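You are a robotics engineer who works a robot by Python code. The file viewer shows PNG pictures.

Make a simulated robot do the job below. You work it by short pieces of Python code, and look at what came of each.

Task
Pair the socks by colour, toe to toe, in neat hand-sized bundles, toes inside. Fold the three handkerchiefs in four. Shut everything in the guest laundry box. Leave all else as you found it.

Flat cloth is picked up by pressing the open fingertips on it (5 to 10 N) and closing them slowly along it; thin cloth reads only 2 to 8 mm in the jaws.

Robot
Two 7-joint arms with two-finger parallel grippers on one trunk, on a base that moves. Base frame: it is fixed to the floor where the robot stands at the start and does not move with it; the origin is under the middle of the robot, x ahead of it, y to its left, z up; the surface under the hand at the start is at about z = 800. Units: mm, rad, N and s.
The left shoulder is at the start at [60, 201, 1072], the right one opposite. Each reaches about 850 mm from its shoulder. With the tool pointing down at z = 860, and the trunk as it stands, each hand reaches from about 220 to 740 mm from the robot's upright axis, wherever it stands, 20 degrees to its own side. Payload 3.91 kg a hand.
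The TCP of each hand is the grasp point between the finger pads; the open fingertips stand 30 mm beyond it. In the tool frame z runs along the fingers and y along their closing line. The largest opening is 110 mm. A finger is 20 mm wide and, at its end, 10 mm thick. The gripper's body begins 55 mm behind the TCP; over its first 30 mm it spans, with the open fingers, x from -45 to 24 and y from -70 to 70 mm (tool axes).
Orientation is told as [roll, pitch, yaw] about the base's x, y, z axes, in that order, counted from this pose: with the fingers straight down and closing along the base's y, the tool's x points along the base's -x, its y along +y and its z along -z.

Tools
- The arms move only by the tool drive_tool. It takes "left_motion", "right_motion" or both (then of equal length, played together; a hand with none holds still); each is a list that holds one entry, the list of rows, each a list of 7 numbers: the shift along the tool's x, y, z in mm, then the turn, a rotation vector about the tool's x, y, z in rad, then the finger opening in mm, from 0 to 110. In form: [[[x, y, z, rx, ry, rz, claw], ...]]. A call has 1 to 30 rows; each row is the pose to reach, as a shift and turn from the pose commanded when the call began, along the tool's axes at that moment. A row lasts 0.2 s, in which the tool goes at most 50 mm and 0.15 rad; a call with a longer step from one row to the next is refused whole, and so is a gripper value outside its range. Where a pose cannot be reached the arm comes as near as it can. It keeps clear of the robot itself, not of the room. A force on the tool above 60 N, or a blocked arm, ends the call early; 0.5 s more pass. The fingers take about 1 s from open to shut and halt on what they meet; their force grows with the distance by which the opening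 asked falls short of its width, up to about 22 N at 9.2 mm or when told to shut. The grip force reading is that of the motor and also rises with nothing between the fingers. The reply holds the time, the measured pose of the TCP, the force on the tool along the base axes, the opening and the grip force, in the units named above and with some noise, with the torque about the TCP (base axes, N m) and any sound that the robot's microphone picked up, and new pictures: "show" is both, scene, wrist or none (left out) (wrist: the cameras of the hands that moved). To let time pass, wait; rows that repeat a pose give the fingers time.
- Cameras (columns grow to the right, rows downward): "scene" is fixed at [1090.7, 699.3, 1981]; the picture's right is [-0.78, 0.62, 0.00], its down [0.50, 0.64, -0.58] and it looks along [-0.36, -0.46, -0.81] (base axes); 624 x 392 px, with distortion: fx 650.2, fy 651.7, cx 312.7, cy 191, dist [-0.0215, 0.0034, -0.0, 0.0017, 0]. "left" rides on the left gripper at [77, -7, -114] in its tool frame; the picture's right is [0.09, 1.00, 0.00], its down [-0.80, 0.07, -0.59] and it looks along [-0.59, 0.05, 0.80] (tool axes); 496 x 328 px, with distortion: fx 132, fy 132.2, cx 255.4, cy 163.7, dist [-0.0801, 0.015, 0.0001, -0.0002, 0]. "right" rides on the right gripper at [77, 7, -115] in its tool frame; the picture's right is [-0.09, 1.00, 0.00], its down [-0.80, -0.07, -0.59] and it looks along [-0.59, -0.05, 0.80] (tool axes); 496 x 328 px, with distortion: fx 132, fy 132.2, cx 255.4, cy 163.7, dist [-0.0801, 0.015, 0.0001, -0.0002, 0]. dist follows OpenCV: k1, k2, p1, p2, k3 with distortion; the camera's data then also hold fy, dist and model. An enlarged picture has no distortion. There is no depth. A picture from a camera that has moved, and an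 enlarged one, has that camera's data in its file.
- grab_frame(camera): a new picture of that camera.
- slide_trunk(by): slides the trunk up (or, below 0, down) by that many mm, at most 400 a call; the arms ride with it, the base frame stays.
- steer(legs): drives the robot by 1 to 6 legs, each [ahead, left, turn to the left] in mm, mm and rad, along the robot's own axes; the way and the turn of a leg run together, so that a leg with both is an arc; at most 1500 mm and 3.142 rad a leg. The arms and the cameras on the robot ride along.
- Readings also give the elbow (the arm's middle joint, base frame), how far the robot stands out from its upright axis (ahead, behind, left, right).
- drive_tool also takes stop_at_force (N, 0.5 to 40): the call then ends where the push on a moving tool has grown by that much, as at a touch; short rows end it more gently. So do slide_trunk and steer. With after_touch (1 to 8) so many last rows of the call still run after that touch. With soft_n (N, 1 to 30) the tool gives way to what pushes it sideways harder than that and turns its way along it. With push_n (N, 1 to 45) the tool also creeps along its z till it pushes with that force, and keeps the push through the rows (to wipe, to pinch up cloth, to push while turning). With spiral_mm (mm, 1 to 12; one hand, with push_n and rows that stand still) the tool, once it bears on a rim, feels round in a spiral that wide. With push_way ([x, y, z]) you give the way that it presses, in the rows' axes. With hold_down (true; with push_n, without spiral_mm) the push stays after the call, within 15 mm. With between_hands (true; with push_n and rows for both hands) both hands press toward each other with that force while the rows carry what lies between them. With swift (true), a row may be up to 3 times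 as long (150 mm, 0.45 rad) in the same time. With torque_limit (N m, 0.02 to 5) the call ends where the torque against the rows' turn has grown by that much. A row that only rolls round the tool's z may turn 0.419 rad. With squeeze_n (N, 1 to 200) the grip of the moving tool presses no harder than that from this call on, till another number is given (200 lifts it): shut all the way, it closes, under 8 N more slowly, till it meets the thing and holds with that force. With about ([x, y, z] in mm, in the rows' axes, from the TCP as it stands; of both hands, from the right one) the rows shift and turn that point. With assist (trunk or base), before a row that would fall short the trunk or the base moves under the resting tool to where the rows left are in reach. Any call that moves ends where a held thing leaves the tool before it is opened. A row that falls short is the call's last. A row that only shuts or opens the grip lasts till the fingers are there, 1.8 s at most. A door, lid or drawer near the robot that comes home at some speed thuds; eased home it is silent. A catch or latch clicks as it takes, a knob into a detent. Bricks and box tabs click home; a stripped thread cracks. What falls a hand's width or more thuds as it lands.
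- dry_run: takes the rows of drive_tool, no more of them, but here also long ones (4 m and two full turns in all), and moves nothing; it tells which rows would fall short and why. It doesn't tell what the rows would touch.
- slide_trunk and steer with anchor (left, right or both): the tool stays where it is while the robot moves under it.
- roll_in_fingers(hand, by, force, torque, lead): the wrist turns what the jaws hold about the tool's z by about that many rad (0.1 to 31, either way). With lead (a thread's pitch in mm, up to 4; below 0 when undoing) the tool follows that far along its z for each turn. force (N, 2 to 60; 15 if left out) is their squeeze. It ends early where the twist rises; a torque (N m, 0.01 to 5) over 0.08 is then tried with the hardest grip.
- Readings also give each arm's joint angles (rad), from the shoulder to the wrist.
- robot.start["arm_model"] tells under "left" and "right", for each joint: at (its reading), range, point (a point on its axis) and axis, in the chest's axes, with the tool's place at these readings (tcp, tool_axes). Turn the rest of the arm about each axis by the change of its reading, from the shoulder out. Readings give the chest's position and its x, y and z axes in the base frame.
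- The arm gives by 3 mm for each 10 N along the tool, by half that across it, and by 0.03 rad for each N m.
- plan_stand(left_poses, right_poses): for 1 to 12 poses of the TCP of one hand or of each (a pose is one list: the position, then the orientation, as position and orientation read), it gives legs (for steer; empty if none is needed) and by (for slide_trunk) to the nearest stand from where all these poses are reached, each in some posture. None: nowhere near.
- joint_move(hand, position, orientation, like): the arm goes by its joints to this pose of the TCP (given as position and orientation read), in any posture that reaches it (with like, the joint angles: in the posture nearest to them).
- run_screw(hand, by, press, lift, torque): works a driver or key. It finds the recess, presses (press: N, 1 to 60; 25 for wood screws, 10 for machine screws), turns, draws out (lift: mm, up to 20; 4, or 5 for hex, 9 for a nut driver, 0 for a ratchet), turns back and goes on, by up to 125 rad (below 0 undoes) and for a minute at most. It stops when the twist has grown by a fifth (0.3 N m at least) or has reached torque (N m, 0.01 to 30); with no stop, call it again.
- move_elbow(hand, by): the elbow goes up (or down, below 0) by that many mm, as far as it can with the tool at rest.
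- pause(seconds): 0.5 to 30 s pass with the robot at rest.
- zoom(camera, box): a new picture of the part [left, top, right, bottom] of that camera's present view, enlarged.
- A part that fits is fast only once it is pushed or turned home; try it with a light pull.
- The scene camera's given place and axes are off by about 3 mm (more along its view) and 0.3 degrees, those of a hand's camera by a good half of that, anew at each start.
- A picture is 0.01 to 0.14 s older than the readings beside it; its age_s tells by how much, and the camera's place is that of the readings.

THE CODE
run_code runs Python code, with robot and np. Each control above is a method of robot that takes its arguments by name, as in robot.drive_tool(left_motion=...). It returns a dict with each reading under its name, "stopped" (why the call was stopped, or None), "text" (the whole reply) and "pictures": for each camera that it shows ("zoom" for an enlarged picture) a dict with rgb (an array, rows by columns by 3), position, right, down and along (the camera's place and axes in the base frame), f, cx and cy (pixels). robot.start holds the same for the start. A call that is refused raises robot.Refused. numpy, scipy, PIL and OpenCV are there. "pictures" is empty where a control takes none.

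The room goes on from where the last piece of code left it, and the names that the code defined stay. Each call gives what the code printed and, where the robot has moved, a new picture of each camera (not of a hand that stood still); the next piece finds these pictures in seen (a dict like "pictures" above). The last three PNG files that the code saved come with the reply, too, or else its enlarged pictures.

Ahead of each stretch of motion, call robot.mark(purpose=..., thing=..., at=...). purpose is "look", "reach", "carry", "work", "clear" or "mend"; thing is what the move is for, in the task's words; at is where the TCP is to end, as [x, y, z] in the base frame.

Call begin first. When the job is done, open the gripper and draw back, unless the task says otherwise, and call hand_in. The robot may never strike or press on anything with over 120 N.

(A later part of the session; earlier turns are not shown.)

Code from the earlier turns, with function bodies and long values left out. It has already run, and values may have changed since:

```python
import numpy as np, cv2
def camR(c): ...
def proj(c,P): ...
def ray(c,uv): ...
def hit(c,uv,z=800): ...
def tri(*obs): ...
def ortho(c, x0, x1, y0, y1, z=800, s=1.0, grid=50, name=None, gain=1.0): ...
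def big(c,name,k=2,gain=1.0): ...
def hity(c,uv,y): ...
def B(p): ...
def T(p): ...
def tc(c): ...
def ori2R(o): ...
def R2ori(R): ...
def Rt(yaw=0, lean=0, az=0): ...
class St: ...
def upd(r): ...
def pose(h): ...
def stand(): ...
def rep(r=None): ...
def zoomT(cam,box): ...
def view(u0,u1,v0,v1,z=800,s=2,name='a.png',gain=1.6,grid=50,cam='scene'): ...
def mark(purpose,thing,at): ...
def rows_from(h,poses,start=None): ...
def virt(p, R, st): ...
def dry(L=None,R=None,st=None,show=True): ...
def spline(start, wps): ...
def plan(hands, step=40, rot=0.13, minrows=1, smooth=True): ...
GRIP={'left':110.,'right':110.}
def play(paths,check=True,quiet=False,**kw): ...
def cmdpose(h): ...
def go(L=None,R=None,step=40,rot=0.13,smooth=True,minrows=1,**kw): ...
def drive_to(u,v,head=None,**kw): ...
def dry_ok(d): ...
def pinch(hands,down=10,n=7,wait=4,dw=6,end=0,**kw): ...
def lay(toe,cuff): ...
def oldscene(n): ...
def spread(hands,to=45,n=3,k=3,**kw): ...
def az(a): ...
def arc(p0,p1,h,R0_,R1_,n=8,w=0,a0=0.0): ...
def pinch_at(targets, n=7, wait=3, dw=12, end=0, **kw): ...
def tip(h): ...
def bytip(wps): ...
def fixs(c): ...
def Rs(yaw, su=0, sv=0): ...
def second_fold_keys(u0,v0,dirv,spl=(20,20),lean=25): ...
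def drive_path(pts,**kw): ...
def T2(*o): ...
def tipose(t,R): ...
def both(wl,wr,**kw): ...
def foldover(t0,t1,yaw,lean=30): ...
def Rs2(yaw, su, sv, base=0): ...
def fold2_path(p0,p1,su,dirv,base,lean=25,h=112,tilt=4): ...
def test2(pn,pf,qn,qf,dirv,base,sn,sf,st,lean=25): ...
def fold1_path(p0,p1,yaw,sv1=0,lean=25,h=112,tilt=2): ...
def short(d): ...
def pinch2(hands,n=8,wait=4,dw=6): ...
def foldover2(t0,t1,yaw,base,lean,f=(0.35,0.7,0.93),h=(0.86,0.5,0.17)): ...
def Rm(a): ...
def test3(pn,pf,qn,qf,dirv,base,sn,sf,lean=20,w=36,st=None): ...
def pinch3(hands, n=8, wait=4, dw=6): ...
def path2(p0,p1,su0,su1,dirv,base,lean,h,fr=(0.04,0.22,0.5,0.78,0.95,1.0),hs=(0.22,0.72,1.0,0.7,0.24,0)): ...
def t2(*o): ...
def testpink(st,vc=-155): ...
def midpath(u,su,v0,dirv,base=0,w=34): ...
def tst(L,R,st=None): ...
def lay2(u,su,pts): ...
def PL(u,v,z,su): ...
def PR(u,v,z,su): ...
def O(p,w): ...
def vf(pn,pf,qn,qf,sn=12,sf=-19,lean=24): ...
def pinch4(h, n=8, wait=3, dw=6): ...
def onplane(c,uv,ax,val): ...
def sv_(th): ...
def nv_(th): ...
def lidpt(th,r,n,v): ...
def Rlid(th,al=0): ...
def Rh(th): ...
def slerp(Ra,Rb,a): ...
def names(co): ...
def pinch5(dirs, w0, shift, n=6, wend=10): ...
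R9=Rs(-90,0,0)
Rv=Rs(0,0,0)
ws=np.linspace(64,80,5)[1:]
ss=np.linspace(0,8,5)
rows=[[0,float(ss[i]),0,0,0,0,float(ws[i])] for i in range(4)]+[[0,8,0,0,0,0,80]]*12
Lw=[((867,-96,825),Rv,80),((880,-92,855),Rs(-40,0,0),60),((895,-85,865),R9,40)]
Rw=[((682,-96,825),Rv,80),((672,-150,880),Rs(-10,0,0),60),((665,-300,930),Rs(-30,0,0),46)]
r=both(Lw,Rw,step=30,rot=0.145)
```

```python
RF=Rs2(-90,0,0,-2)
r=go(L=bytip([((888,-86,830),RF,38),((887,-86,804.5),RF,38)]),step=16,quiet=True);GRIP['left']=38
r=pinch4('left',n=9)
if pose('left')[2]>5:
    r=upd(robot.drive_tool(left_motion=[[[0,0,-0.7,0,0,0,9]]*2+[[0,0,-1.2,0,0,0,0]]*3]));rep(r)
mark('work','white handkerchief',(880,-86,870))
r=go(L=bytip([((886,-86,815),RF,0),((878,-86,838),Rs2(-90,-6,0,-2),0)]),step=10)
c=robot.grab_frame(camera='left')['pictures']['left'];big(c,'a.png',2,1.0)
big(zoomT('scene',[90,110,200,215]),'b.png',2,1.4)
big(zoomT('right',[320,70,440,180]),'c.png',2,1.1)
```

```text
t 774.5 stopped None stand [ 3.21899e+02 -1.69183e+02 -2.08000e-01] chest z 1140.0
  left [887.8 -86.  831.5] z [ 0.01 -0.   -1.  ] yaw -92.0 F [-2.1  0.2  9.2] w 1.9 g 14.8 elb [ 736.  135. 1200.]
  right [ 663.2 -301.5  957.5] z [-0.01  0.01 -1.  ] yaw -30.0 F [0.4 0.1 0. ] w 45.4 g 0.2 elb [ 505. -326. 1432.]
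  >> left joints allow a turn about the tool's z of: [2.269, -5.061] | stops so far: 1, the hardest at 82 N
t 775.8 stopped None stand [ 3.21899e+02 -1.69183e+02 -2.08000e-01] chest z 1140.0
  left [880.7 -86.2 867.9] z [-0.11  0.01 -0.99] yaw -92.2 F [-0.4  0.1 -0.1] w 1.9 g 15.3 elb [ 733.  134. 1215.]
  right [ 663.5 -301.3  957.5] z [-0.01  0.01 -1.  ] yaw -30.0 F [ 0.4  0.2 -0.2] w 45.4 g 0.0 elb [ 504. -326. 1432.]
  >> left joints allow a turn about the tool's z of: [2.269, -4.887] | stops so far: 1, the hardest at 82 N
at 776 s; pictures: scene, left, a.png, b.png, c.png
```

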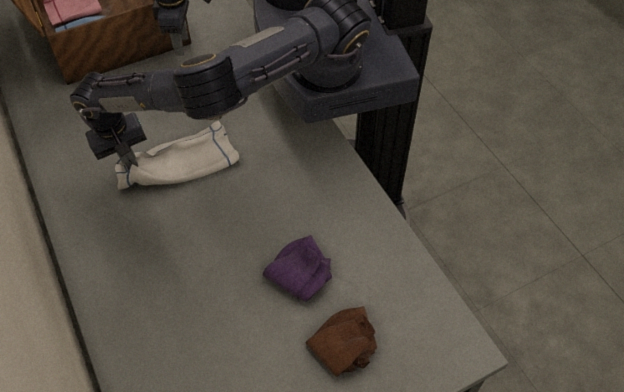

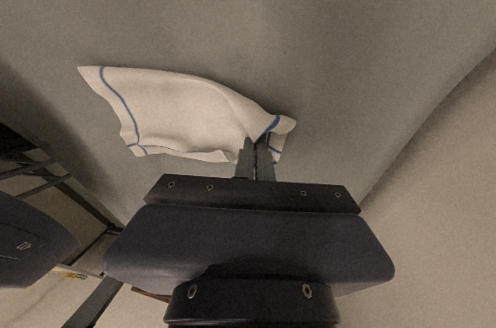

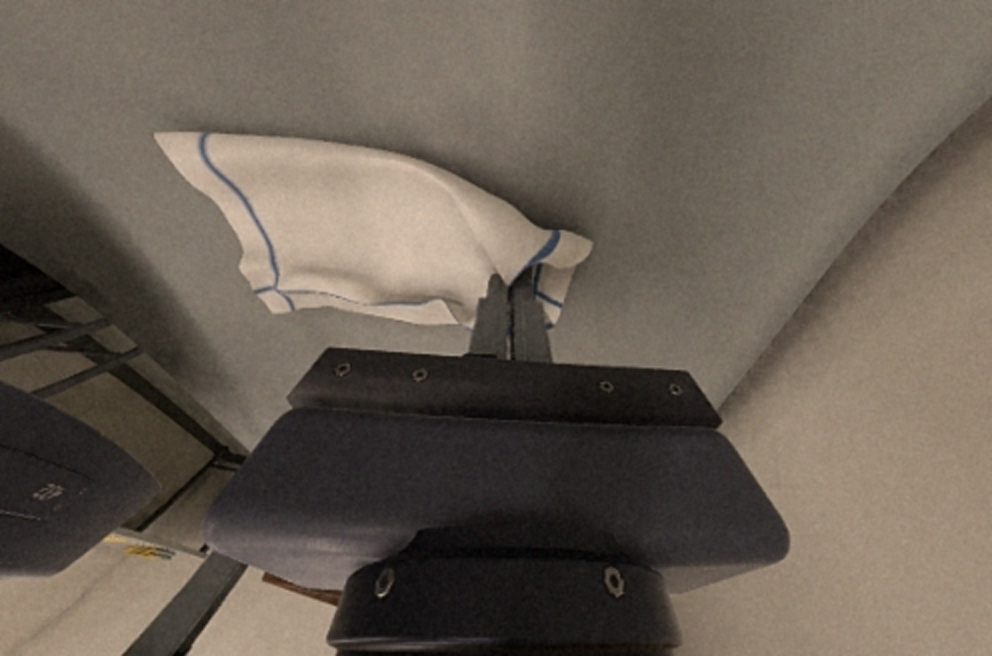

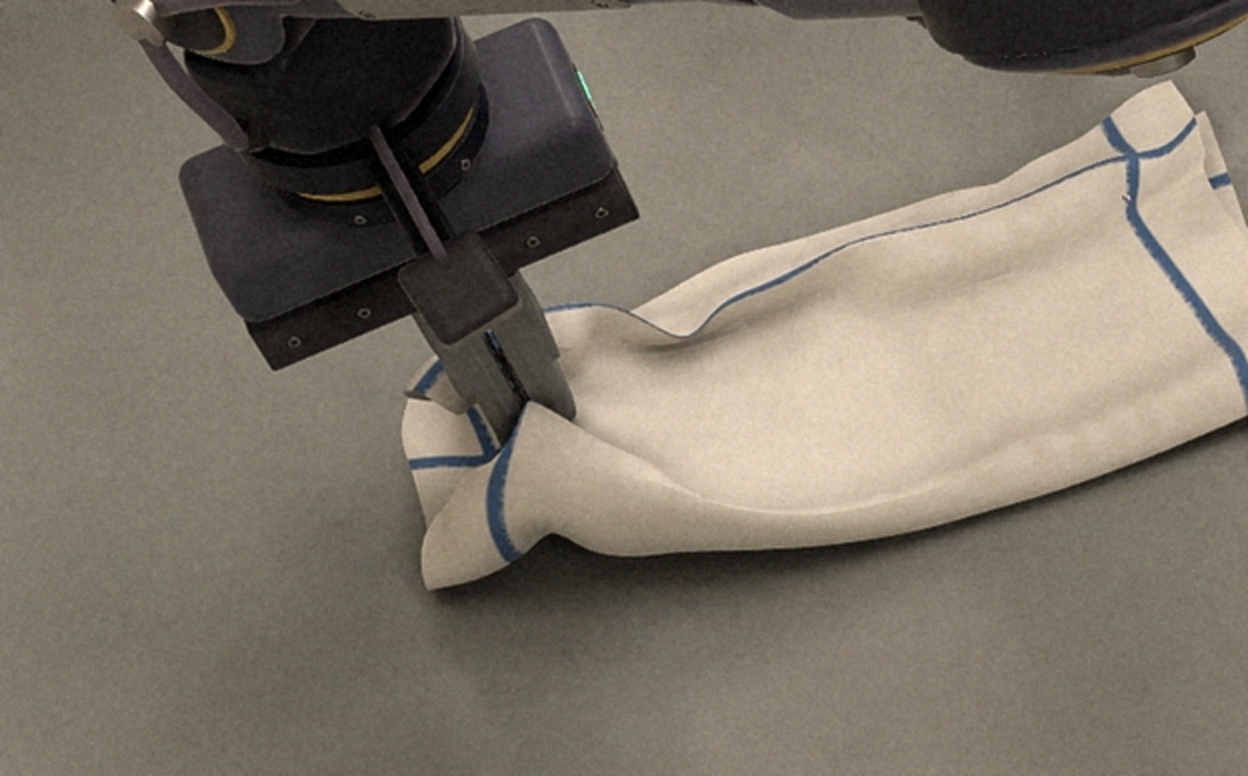

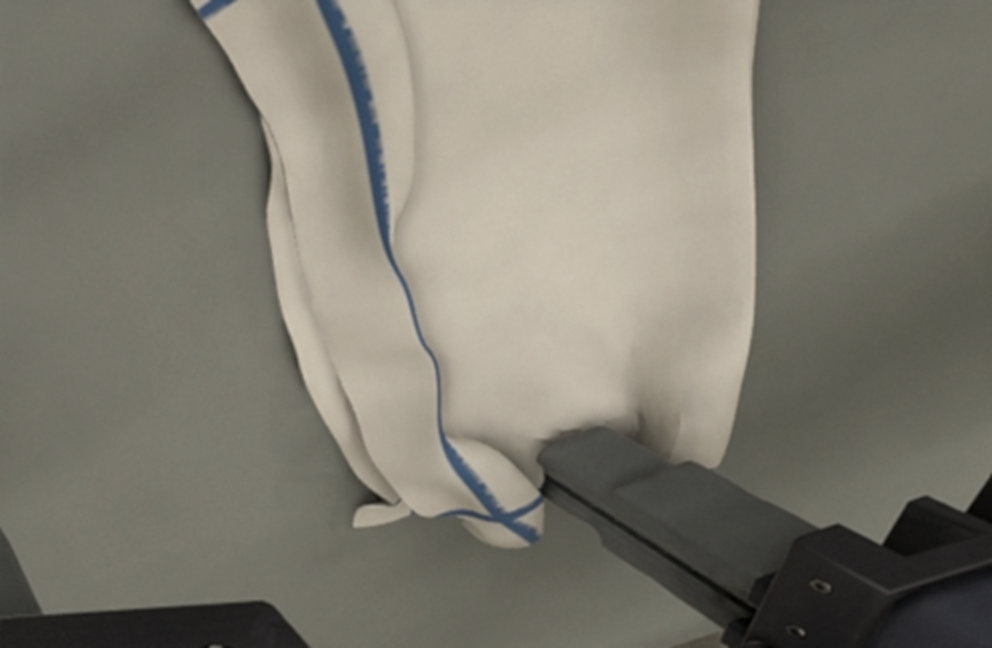

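```python
view(800,960,-190,0,z=801,s=5,name='a.png',gain=1.0,cam='left')
view(600,950,-200,20,s=3,name='b.png',gain=1.4)
big(zoomT('left',[220,100,320,180]),'c.png',2,1.0)
```

```text
at 776 s; pictures: a.png, b.png, c.png
```

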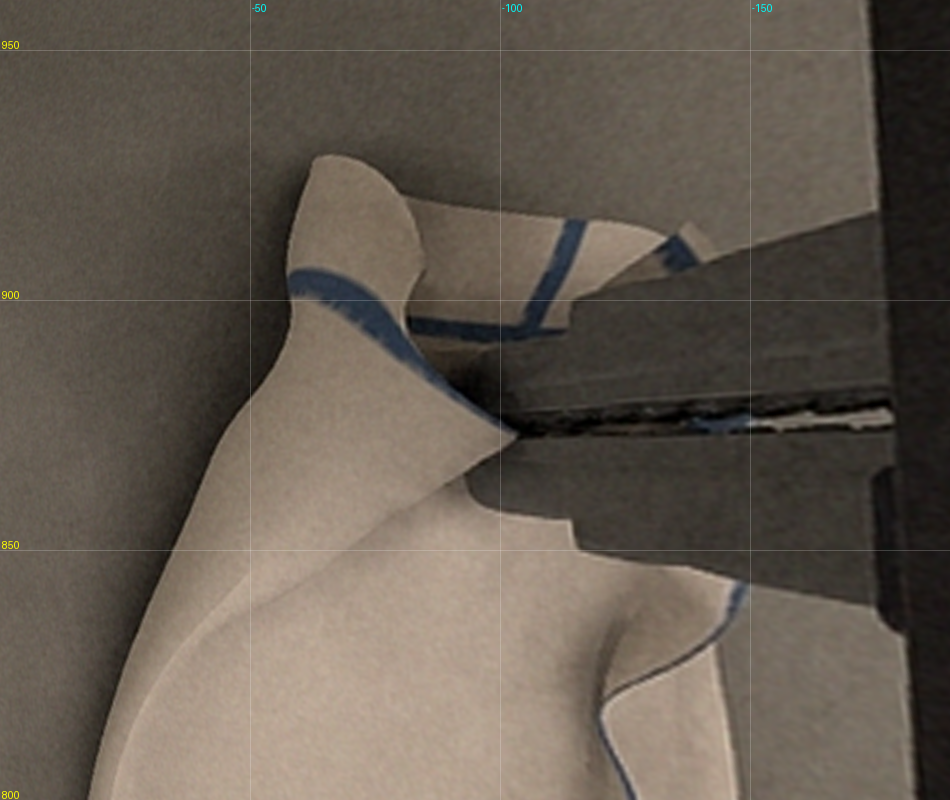

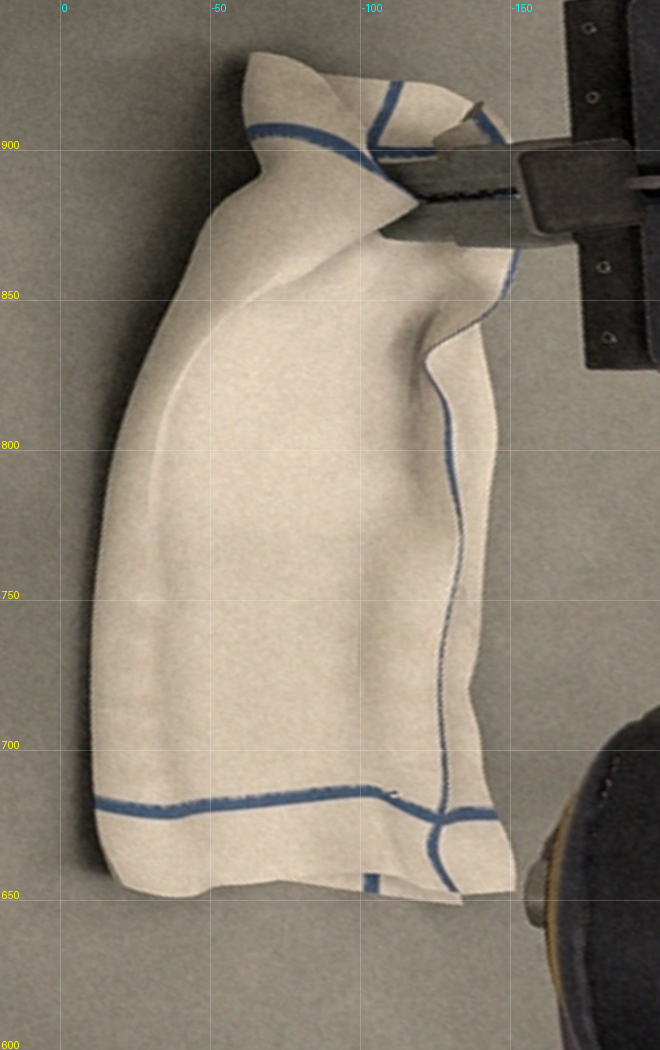

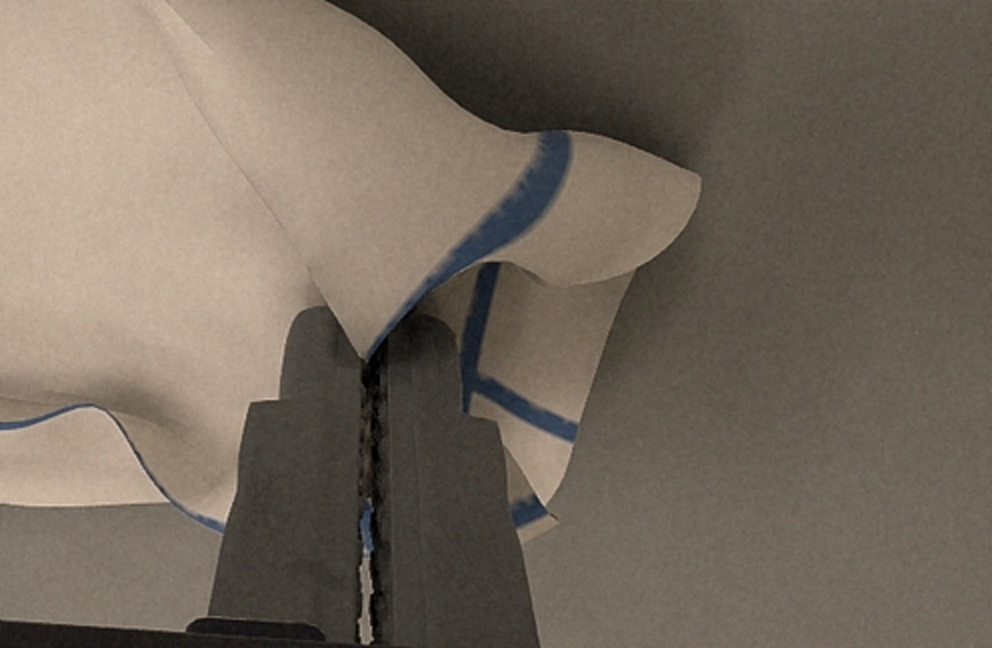

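```python
mark('mend','white handkerchief',(888,-84,840))
RF2=Rs2(-90,-1.0,0,-2)
r=go(L=bytip([((885,-84,822),Rs2(-90,-3,0,-2),0),((888,-82,809),RF2,0)]),step=10,quiet=True)
r=go(L=bytip([((888,-82,811),RF2,20),((888,-82,818),RF2,44)]),minrows=2);GRIP['left']=44
view(800,960,-190,0,z=802,s=5,name='a.png',gain=1.0,cam='left')
big(zoomT('scene',[90,110,200,215]),'b.png',2,1.4)
big(zoomT('left',[205,90,325,180]),'c.png',2,1.0)
```

```text
t 778.0 stopped None stand [ 3.21899e+02 -1.69183e+02 -2.08000e-01] chest z 1139.7
  left [888.2 -81.7 847.7] z [-0.02  0.   -1.  ] yaw -91.6 F [-0.7  0.4 -0.1] w 43.7 g 0.0 elb [ 732.  138. 1209.]
  right [ 663.5 -301.3  957.4] z [-0.01  0.01 -1.  ] yaw -30.0 F [ 0.4  0.2 -0.2] w 45.4 g 0.1 elb [ 504. -326. 1432.]
  >> left joints allow a turn about the tool's z of: [2.269, -5.061] | stops so far: 1, the hardest at 82 N
at 778 s; pictures: scene, left, a.png, b.png, c.png
```

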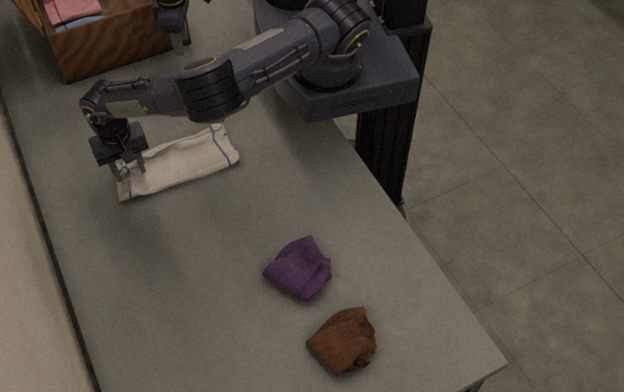

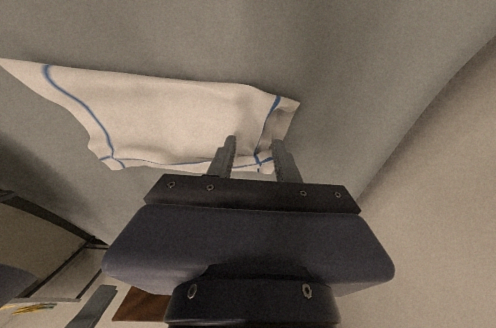

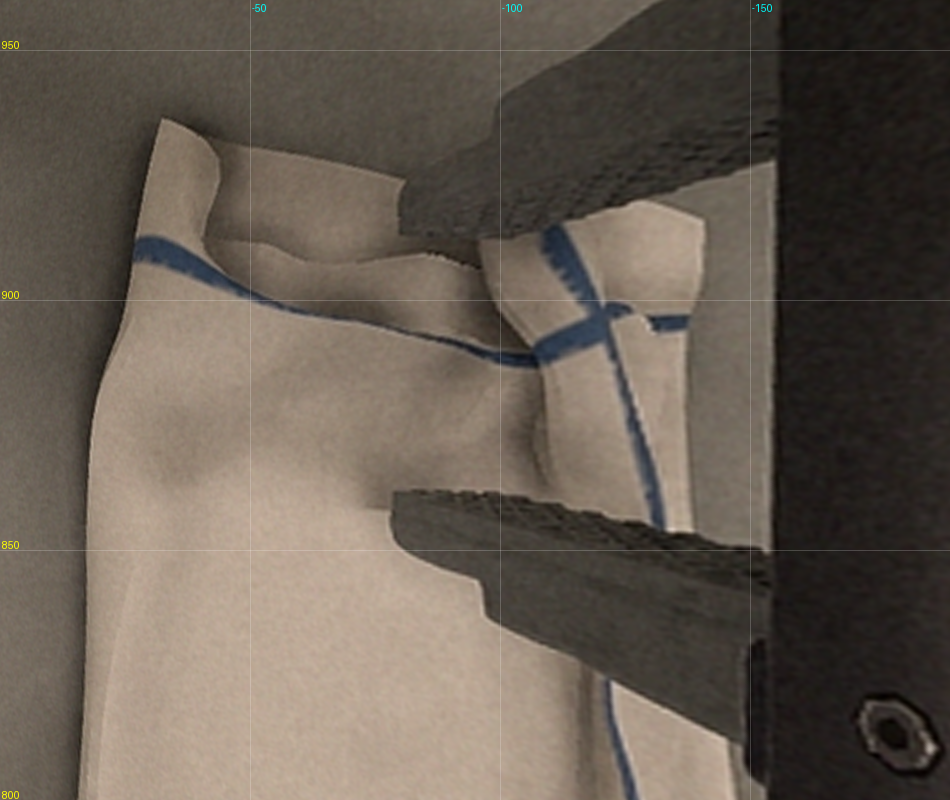

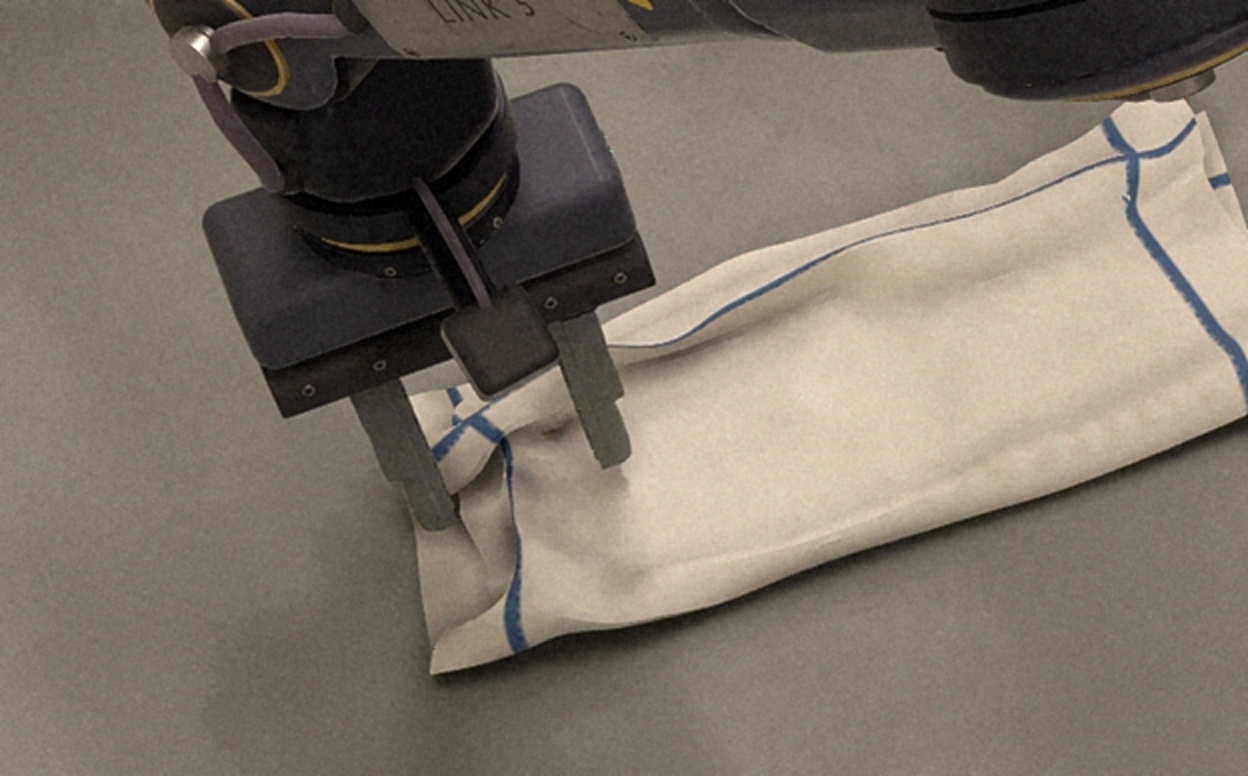

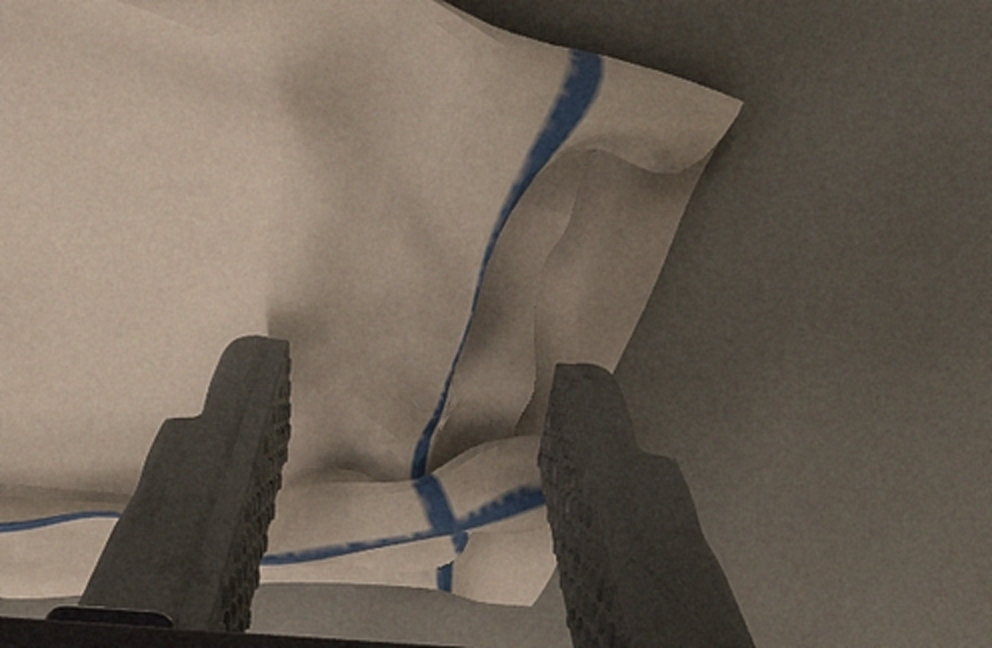

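```python
RF2=Rs2(-90,-0.9,0,-5)
r=go(L=bytip([((889,-80,804.5),RF2,44)]),step=10,quiet=True)
r=pinch5({'left':-1},44,11,n=9,wend=8)
big(zoomT('scene',[90,110,200,215]),'b.png',2,1.4)
big(zoomT('left',[205,90,325,180]),'c.png',2,1.0)
```

```text
t 781.8 stopped None stand [ 3.21899e+02 -1.69183e+02 -2.08000e-01] chest z 1139.8
  left [880.1 -79.8 831.2] z [-0.01  0.   -1.  ] yaw -95.2 F [ 1.6 -0.4  9. ] w 10.2 g 3.1 elb [ 734.  139. 1203.]
  right [ 663.3 -301.6  957.4] z [-0.01  0.01 -1.  ] yaw -30.0 F [ 0.2  0.1 -0.4] w 45.4 g 0.2 elb [ 505. -326. 1432.]
  >> left joints allow a turn about the tool's z of: [2.269, -5.061] | stops so far: 1, the hardest at 82 N
t 787.4 stopped None stand [ 3.21899e+02 -1.69183e+02 -2.08000e-01] chest z 1139.8
  left [879.3 -79.9 831.2] z [-0.02  0.   -1.  ] yaw -95.3 F [-0.4  0.3  7.5] w 2.9 g 6.3 elb [ 734.  139. 1203.]
  right [ 663.3 -301.5  957.5] z [-0.01  0.01 -1.  ] yaw -30.0 F [ 0.4  0.2 -0.2] w 45.4 g 0.0 elb [ 505. -326. 1432.]
  >> left joints allow a turn about the tool's z of: [2.269, -5.061] | stops so far: 1, the hardest at 82 N
at 787 s; pictures: scene, left, b.png, c.png
```

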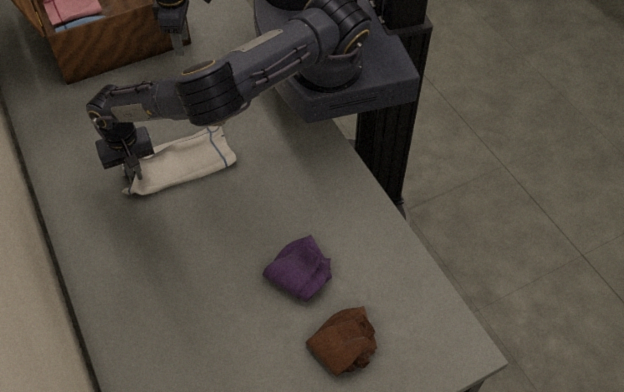

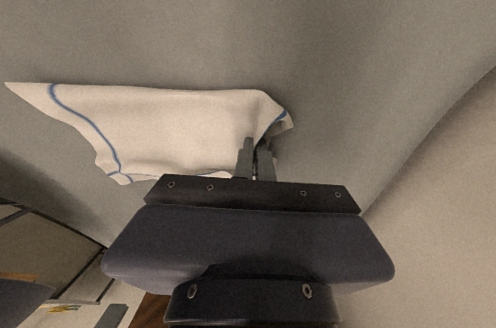

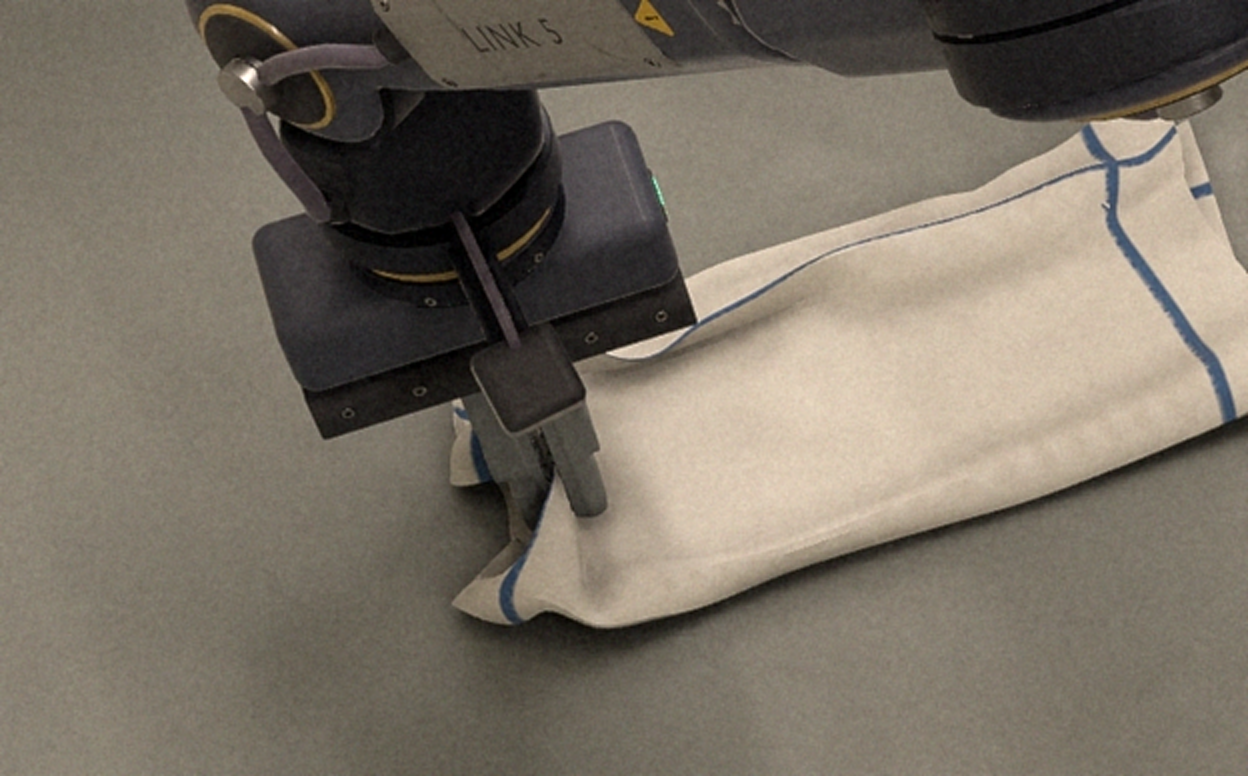

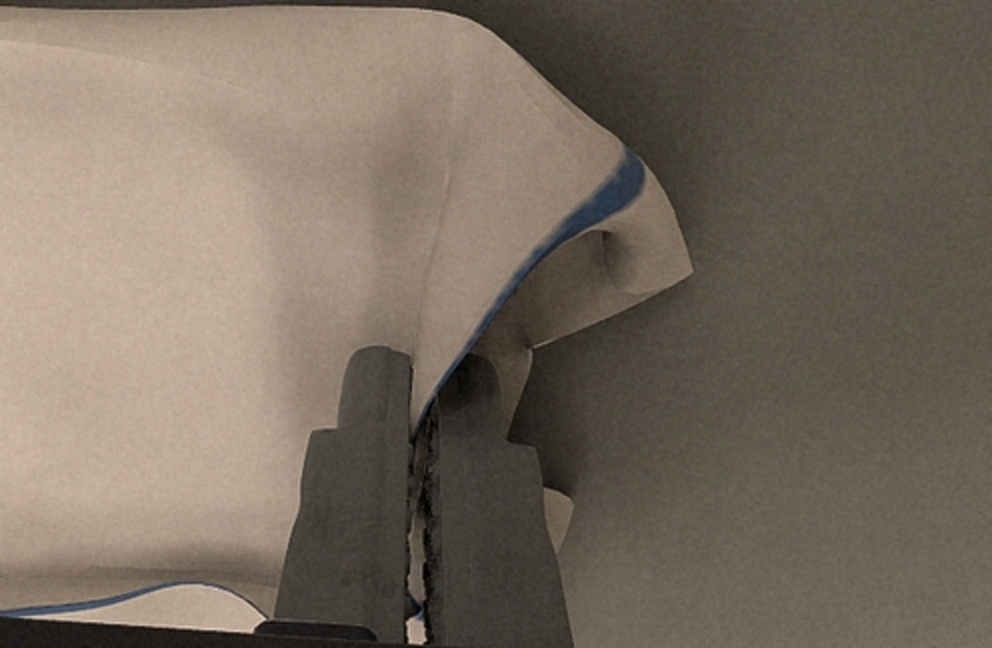

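```python
mark('work','white handkerchief',(760,-80,908))
W=[((876,-80,818),Rs2(-90,-3,0,-5),0),((862,-80,850),Rs2(-90,-10,0,-4),0),((830,-80,876),Rs2(-90,-8,0,-3),0),((792,-80,886),Rs2(-90,0,0,-1),0),((755,-80,878),Rs2(-90,9,0,0),0)]
W2=[((720,-80,850),Rs2(-90,16,0,1),0),((700,-80,826),Rs2(-90,20,0,2),0),((692,-80,815),Rs2(-90,20,0,2),0)]
print(tst(W+W2,None))
r=go(L=bytip(W),step=18)
view(600,950,-200,20,s=3,name='a.png',gain=1.4)
c=robot.grab_frame(camera='left')['pictures']['left'];big(c,'b.png',2,1.0)
big(zoomT('right',[300,0,450,160]),'c.png',2,1.1)
```

```text
every row is in reach
t 790.1 stopped None stand [ 3.21899e+02 -1.69183e+02 -2.08000e-01] chest z 1140.6
  left [749.9 -78.8 906.7] z [ 0.15  0.   -0.99] yaw -89.9 F [-0.6  0.2 -0.2] w 2.9 g 5.8 elb [ 681.  157. 1311.]
  right [ 663.6 -301.3  957.4] z [-0.01  0.01 -1.  ] yaw -30.0 F [ 0.3  0.4 -0.1] w 45.4 g 0.1 elb [ 505. -326. 1432.]
  >> left joints allow a turn about the tool's z of: [2.967, -2.967] | stops so far: 1, the hardest at 82 N
at 790 s; pictures: scene, left, a.png, b.png, c.png
```

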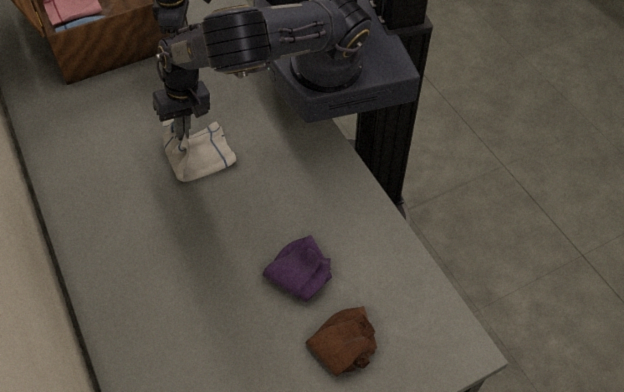

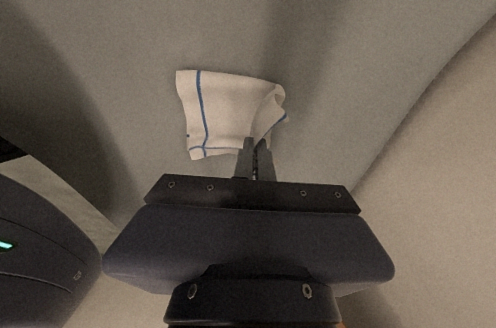

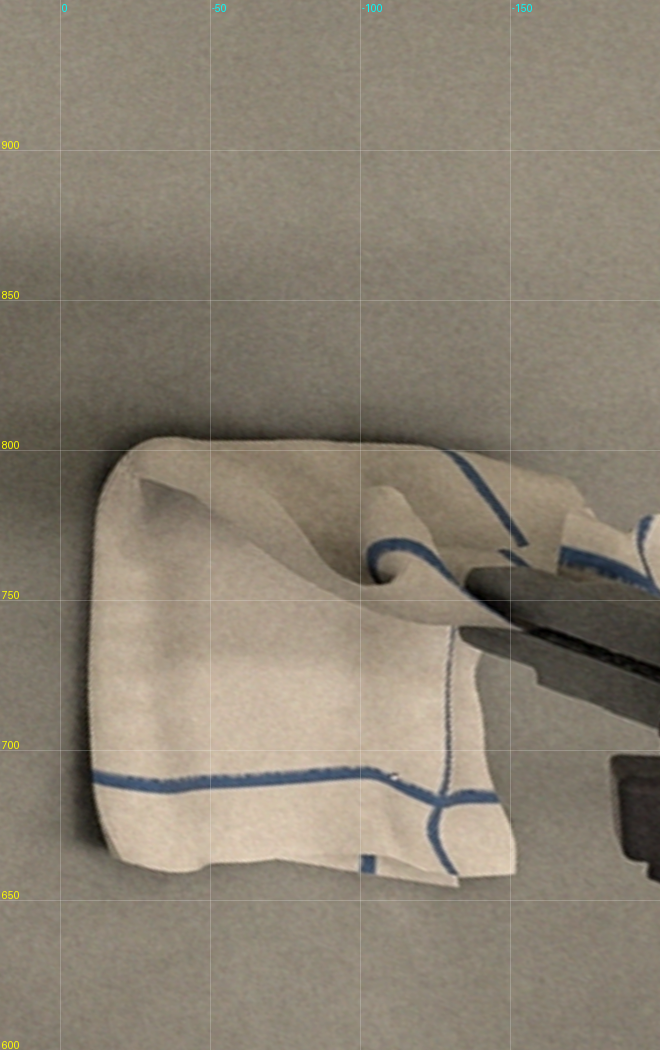

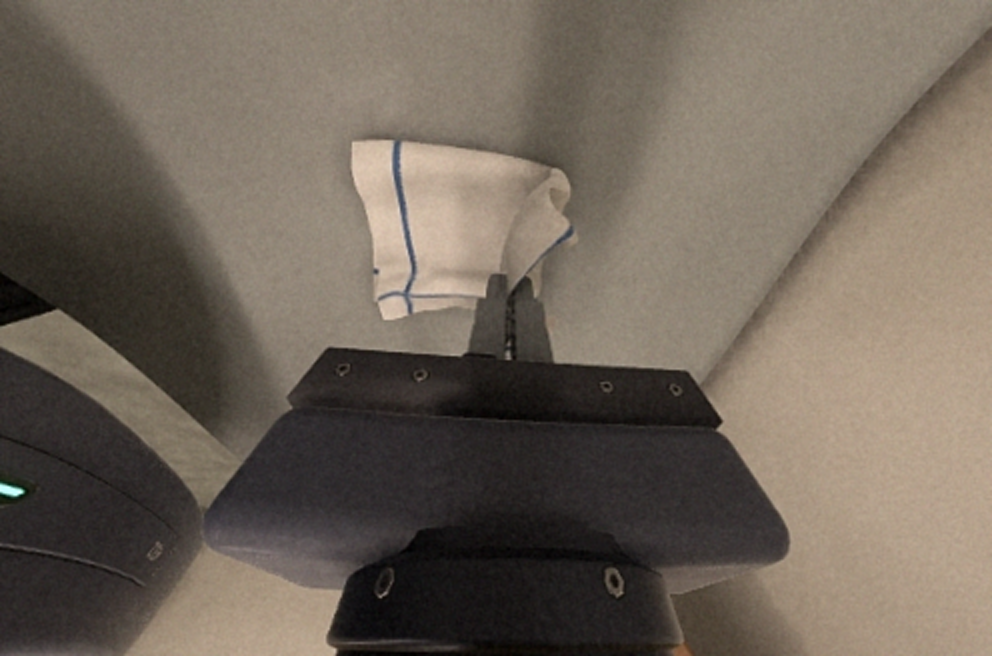

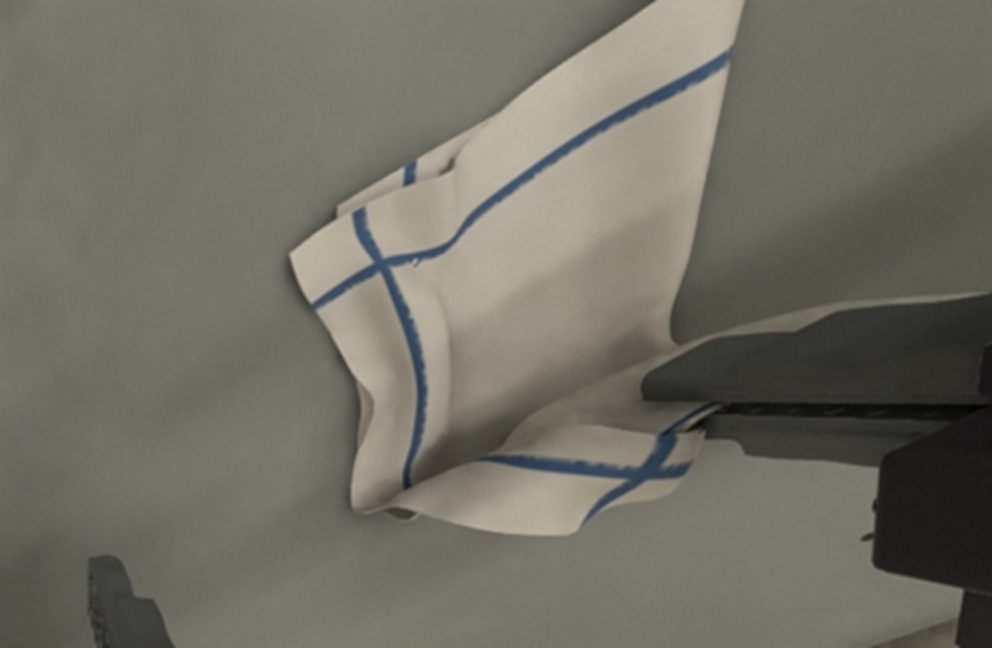

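```python
mark('work','white handkerchief',(685,-80,844))
W2=[((722,-80,851),Rs2(-90,16,0,1),0),((703,-80,827),Rs2(-90,20,0,1),0),((696,-80,816),Rs2(-90,20,0,1),0)]
r=go(L=bytip(W2),step=16)
view(600,850,-200,20,s=4,name='a.png',gain=1.4)
big(zoomT('left',[190,50,350,190]),'b.png',2,1.0)
big(zoomT('right',[300,0,450,160]),'c.png',2,1.1)
```

```text
t 791.9 stopped None stand [ 3.21899e+02 -1.69183e+02 -2.08000e-01] chest z 1140.6
  left [685.6 -80.4 844.2] z [ 0.34  0.   -0.94] yaw -89.1 F [-0.7  0.4 -0.3] w 2.9 g 5.7 elb [ 729.  129. 1237.]
  right [ 663.5 -301.3  957.5] z [-0.01  0.01 -1.  ] yaw -30.0 F [ 0.4  0.4 -0.1] w 45.4 g 0.1 elb [ 505. -326. 1432.]
  >> left joints allow a turn about the tool's z of: [4.712, -3.142] | stops so far: 1, the hardest at 82 N
at 792 s; pictures: scene, left, a.png, b.png, c.png
```

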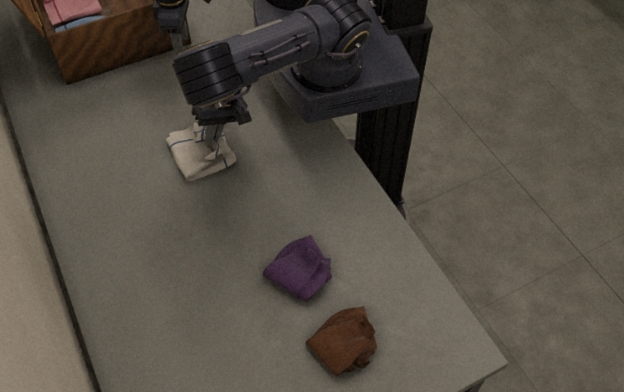

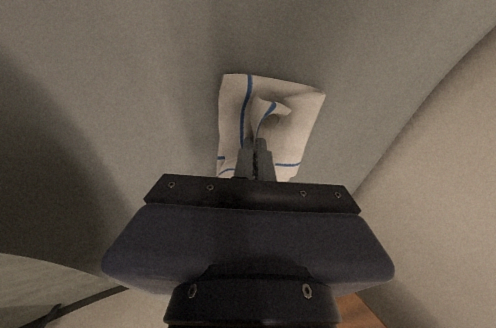

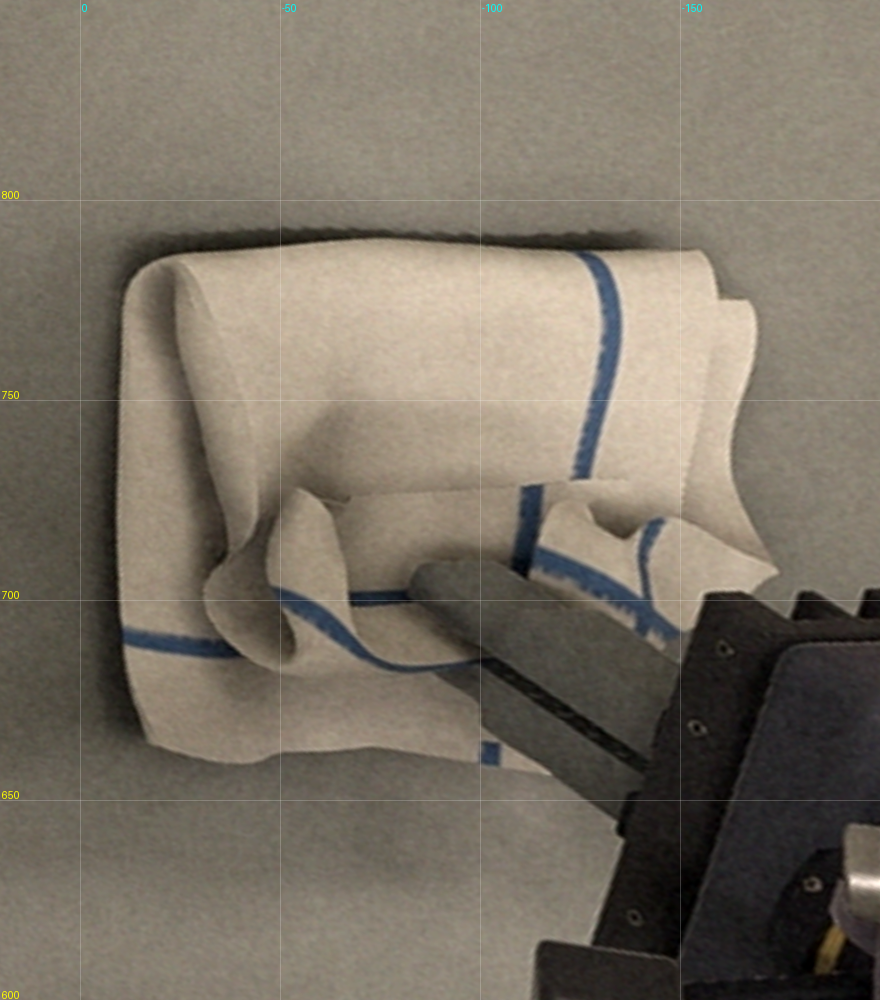

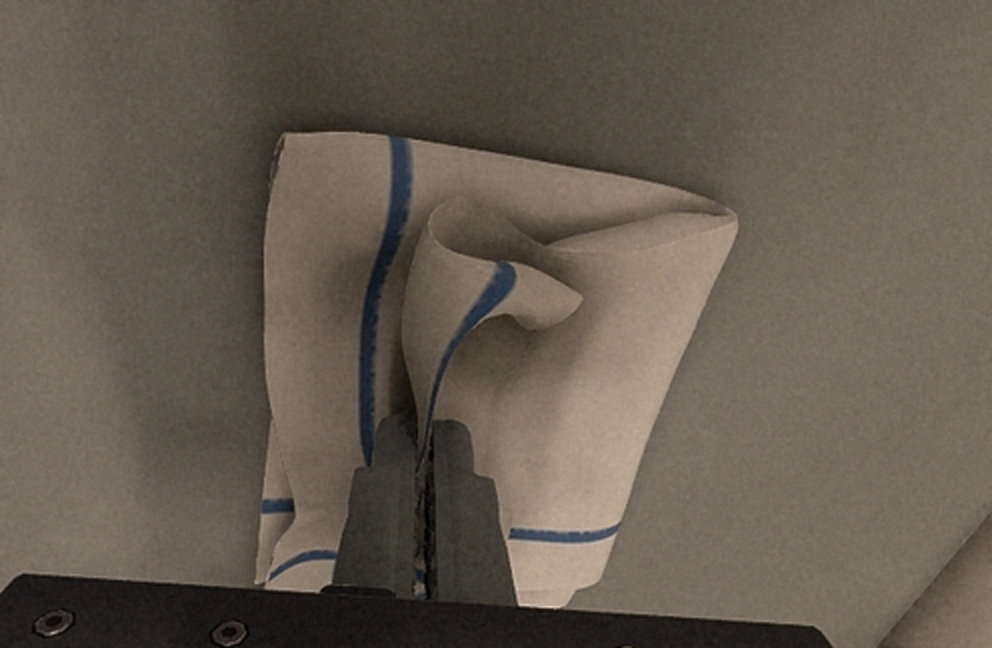

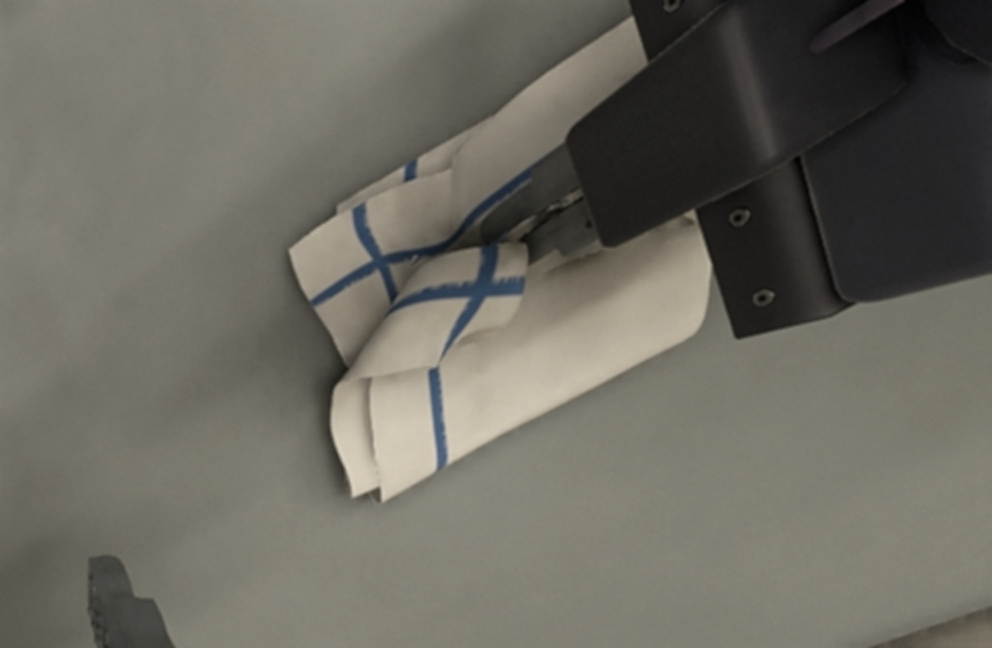

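```python
mark('work','white handkerchief',(704,-80,846))
r=go(L=bytip([((699,-80,819),Rs2(-90,14,0,1),24),((706,-80,820),Rs2(-90,4,0,1),56)]),minrows=2);GRIP['left']=56
view(600,850,-200,20,s=4,name='a.png',gain=1.4)
big(zoomT('left',[180,50,340,190]),'b.png',2,1.0)
big(zoomT('right',[300,0,450,160]),'c.png',2,1.1)
```

```text
t 793.1 stopped None stand [ 3.21899e+02 -1.69183e+02 -2.08000e-01] chest z 1139.8
  left [704.  -80.7 850. ] z [ 0.07  0.   -1.  ] yaw -88.9 F [-0.7  0.1 -0.1] w 56.5 g 0.1 elb [ 709.  140. 1274.]
  right [ 663.4 -301.4  957.4] z [-0.01  0.01 -1.  ] yaw -30.0 F [0.2 0.4 0. ] w 45.4 g 0.1 elb [ 505. -326. 1432.]
  >> left joints allow a turn about the tool's z of: [3.142, -2.967] | stops so far: 1, the hardest at 82 N
at 793 s; pictures: scene, left, a.png, b.png, c.png
```

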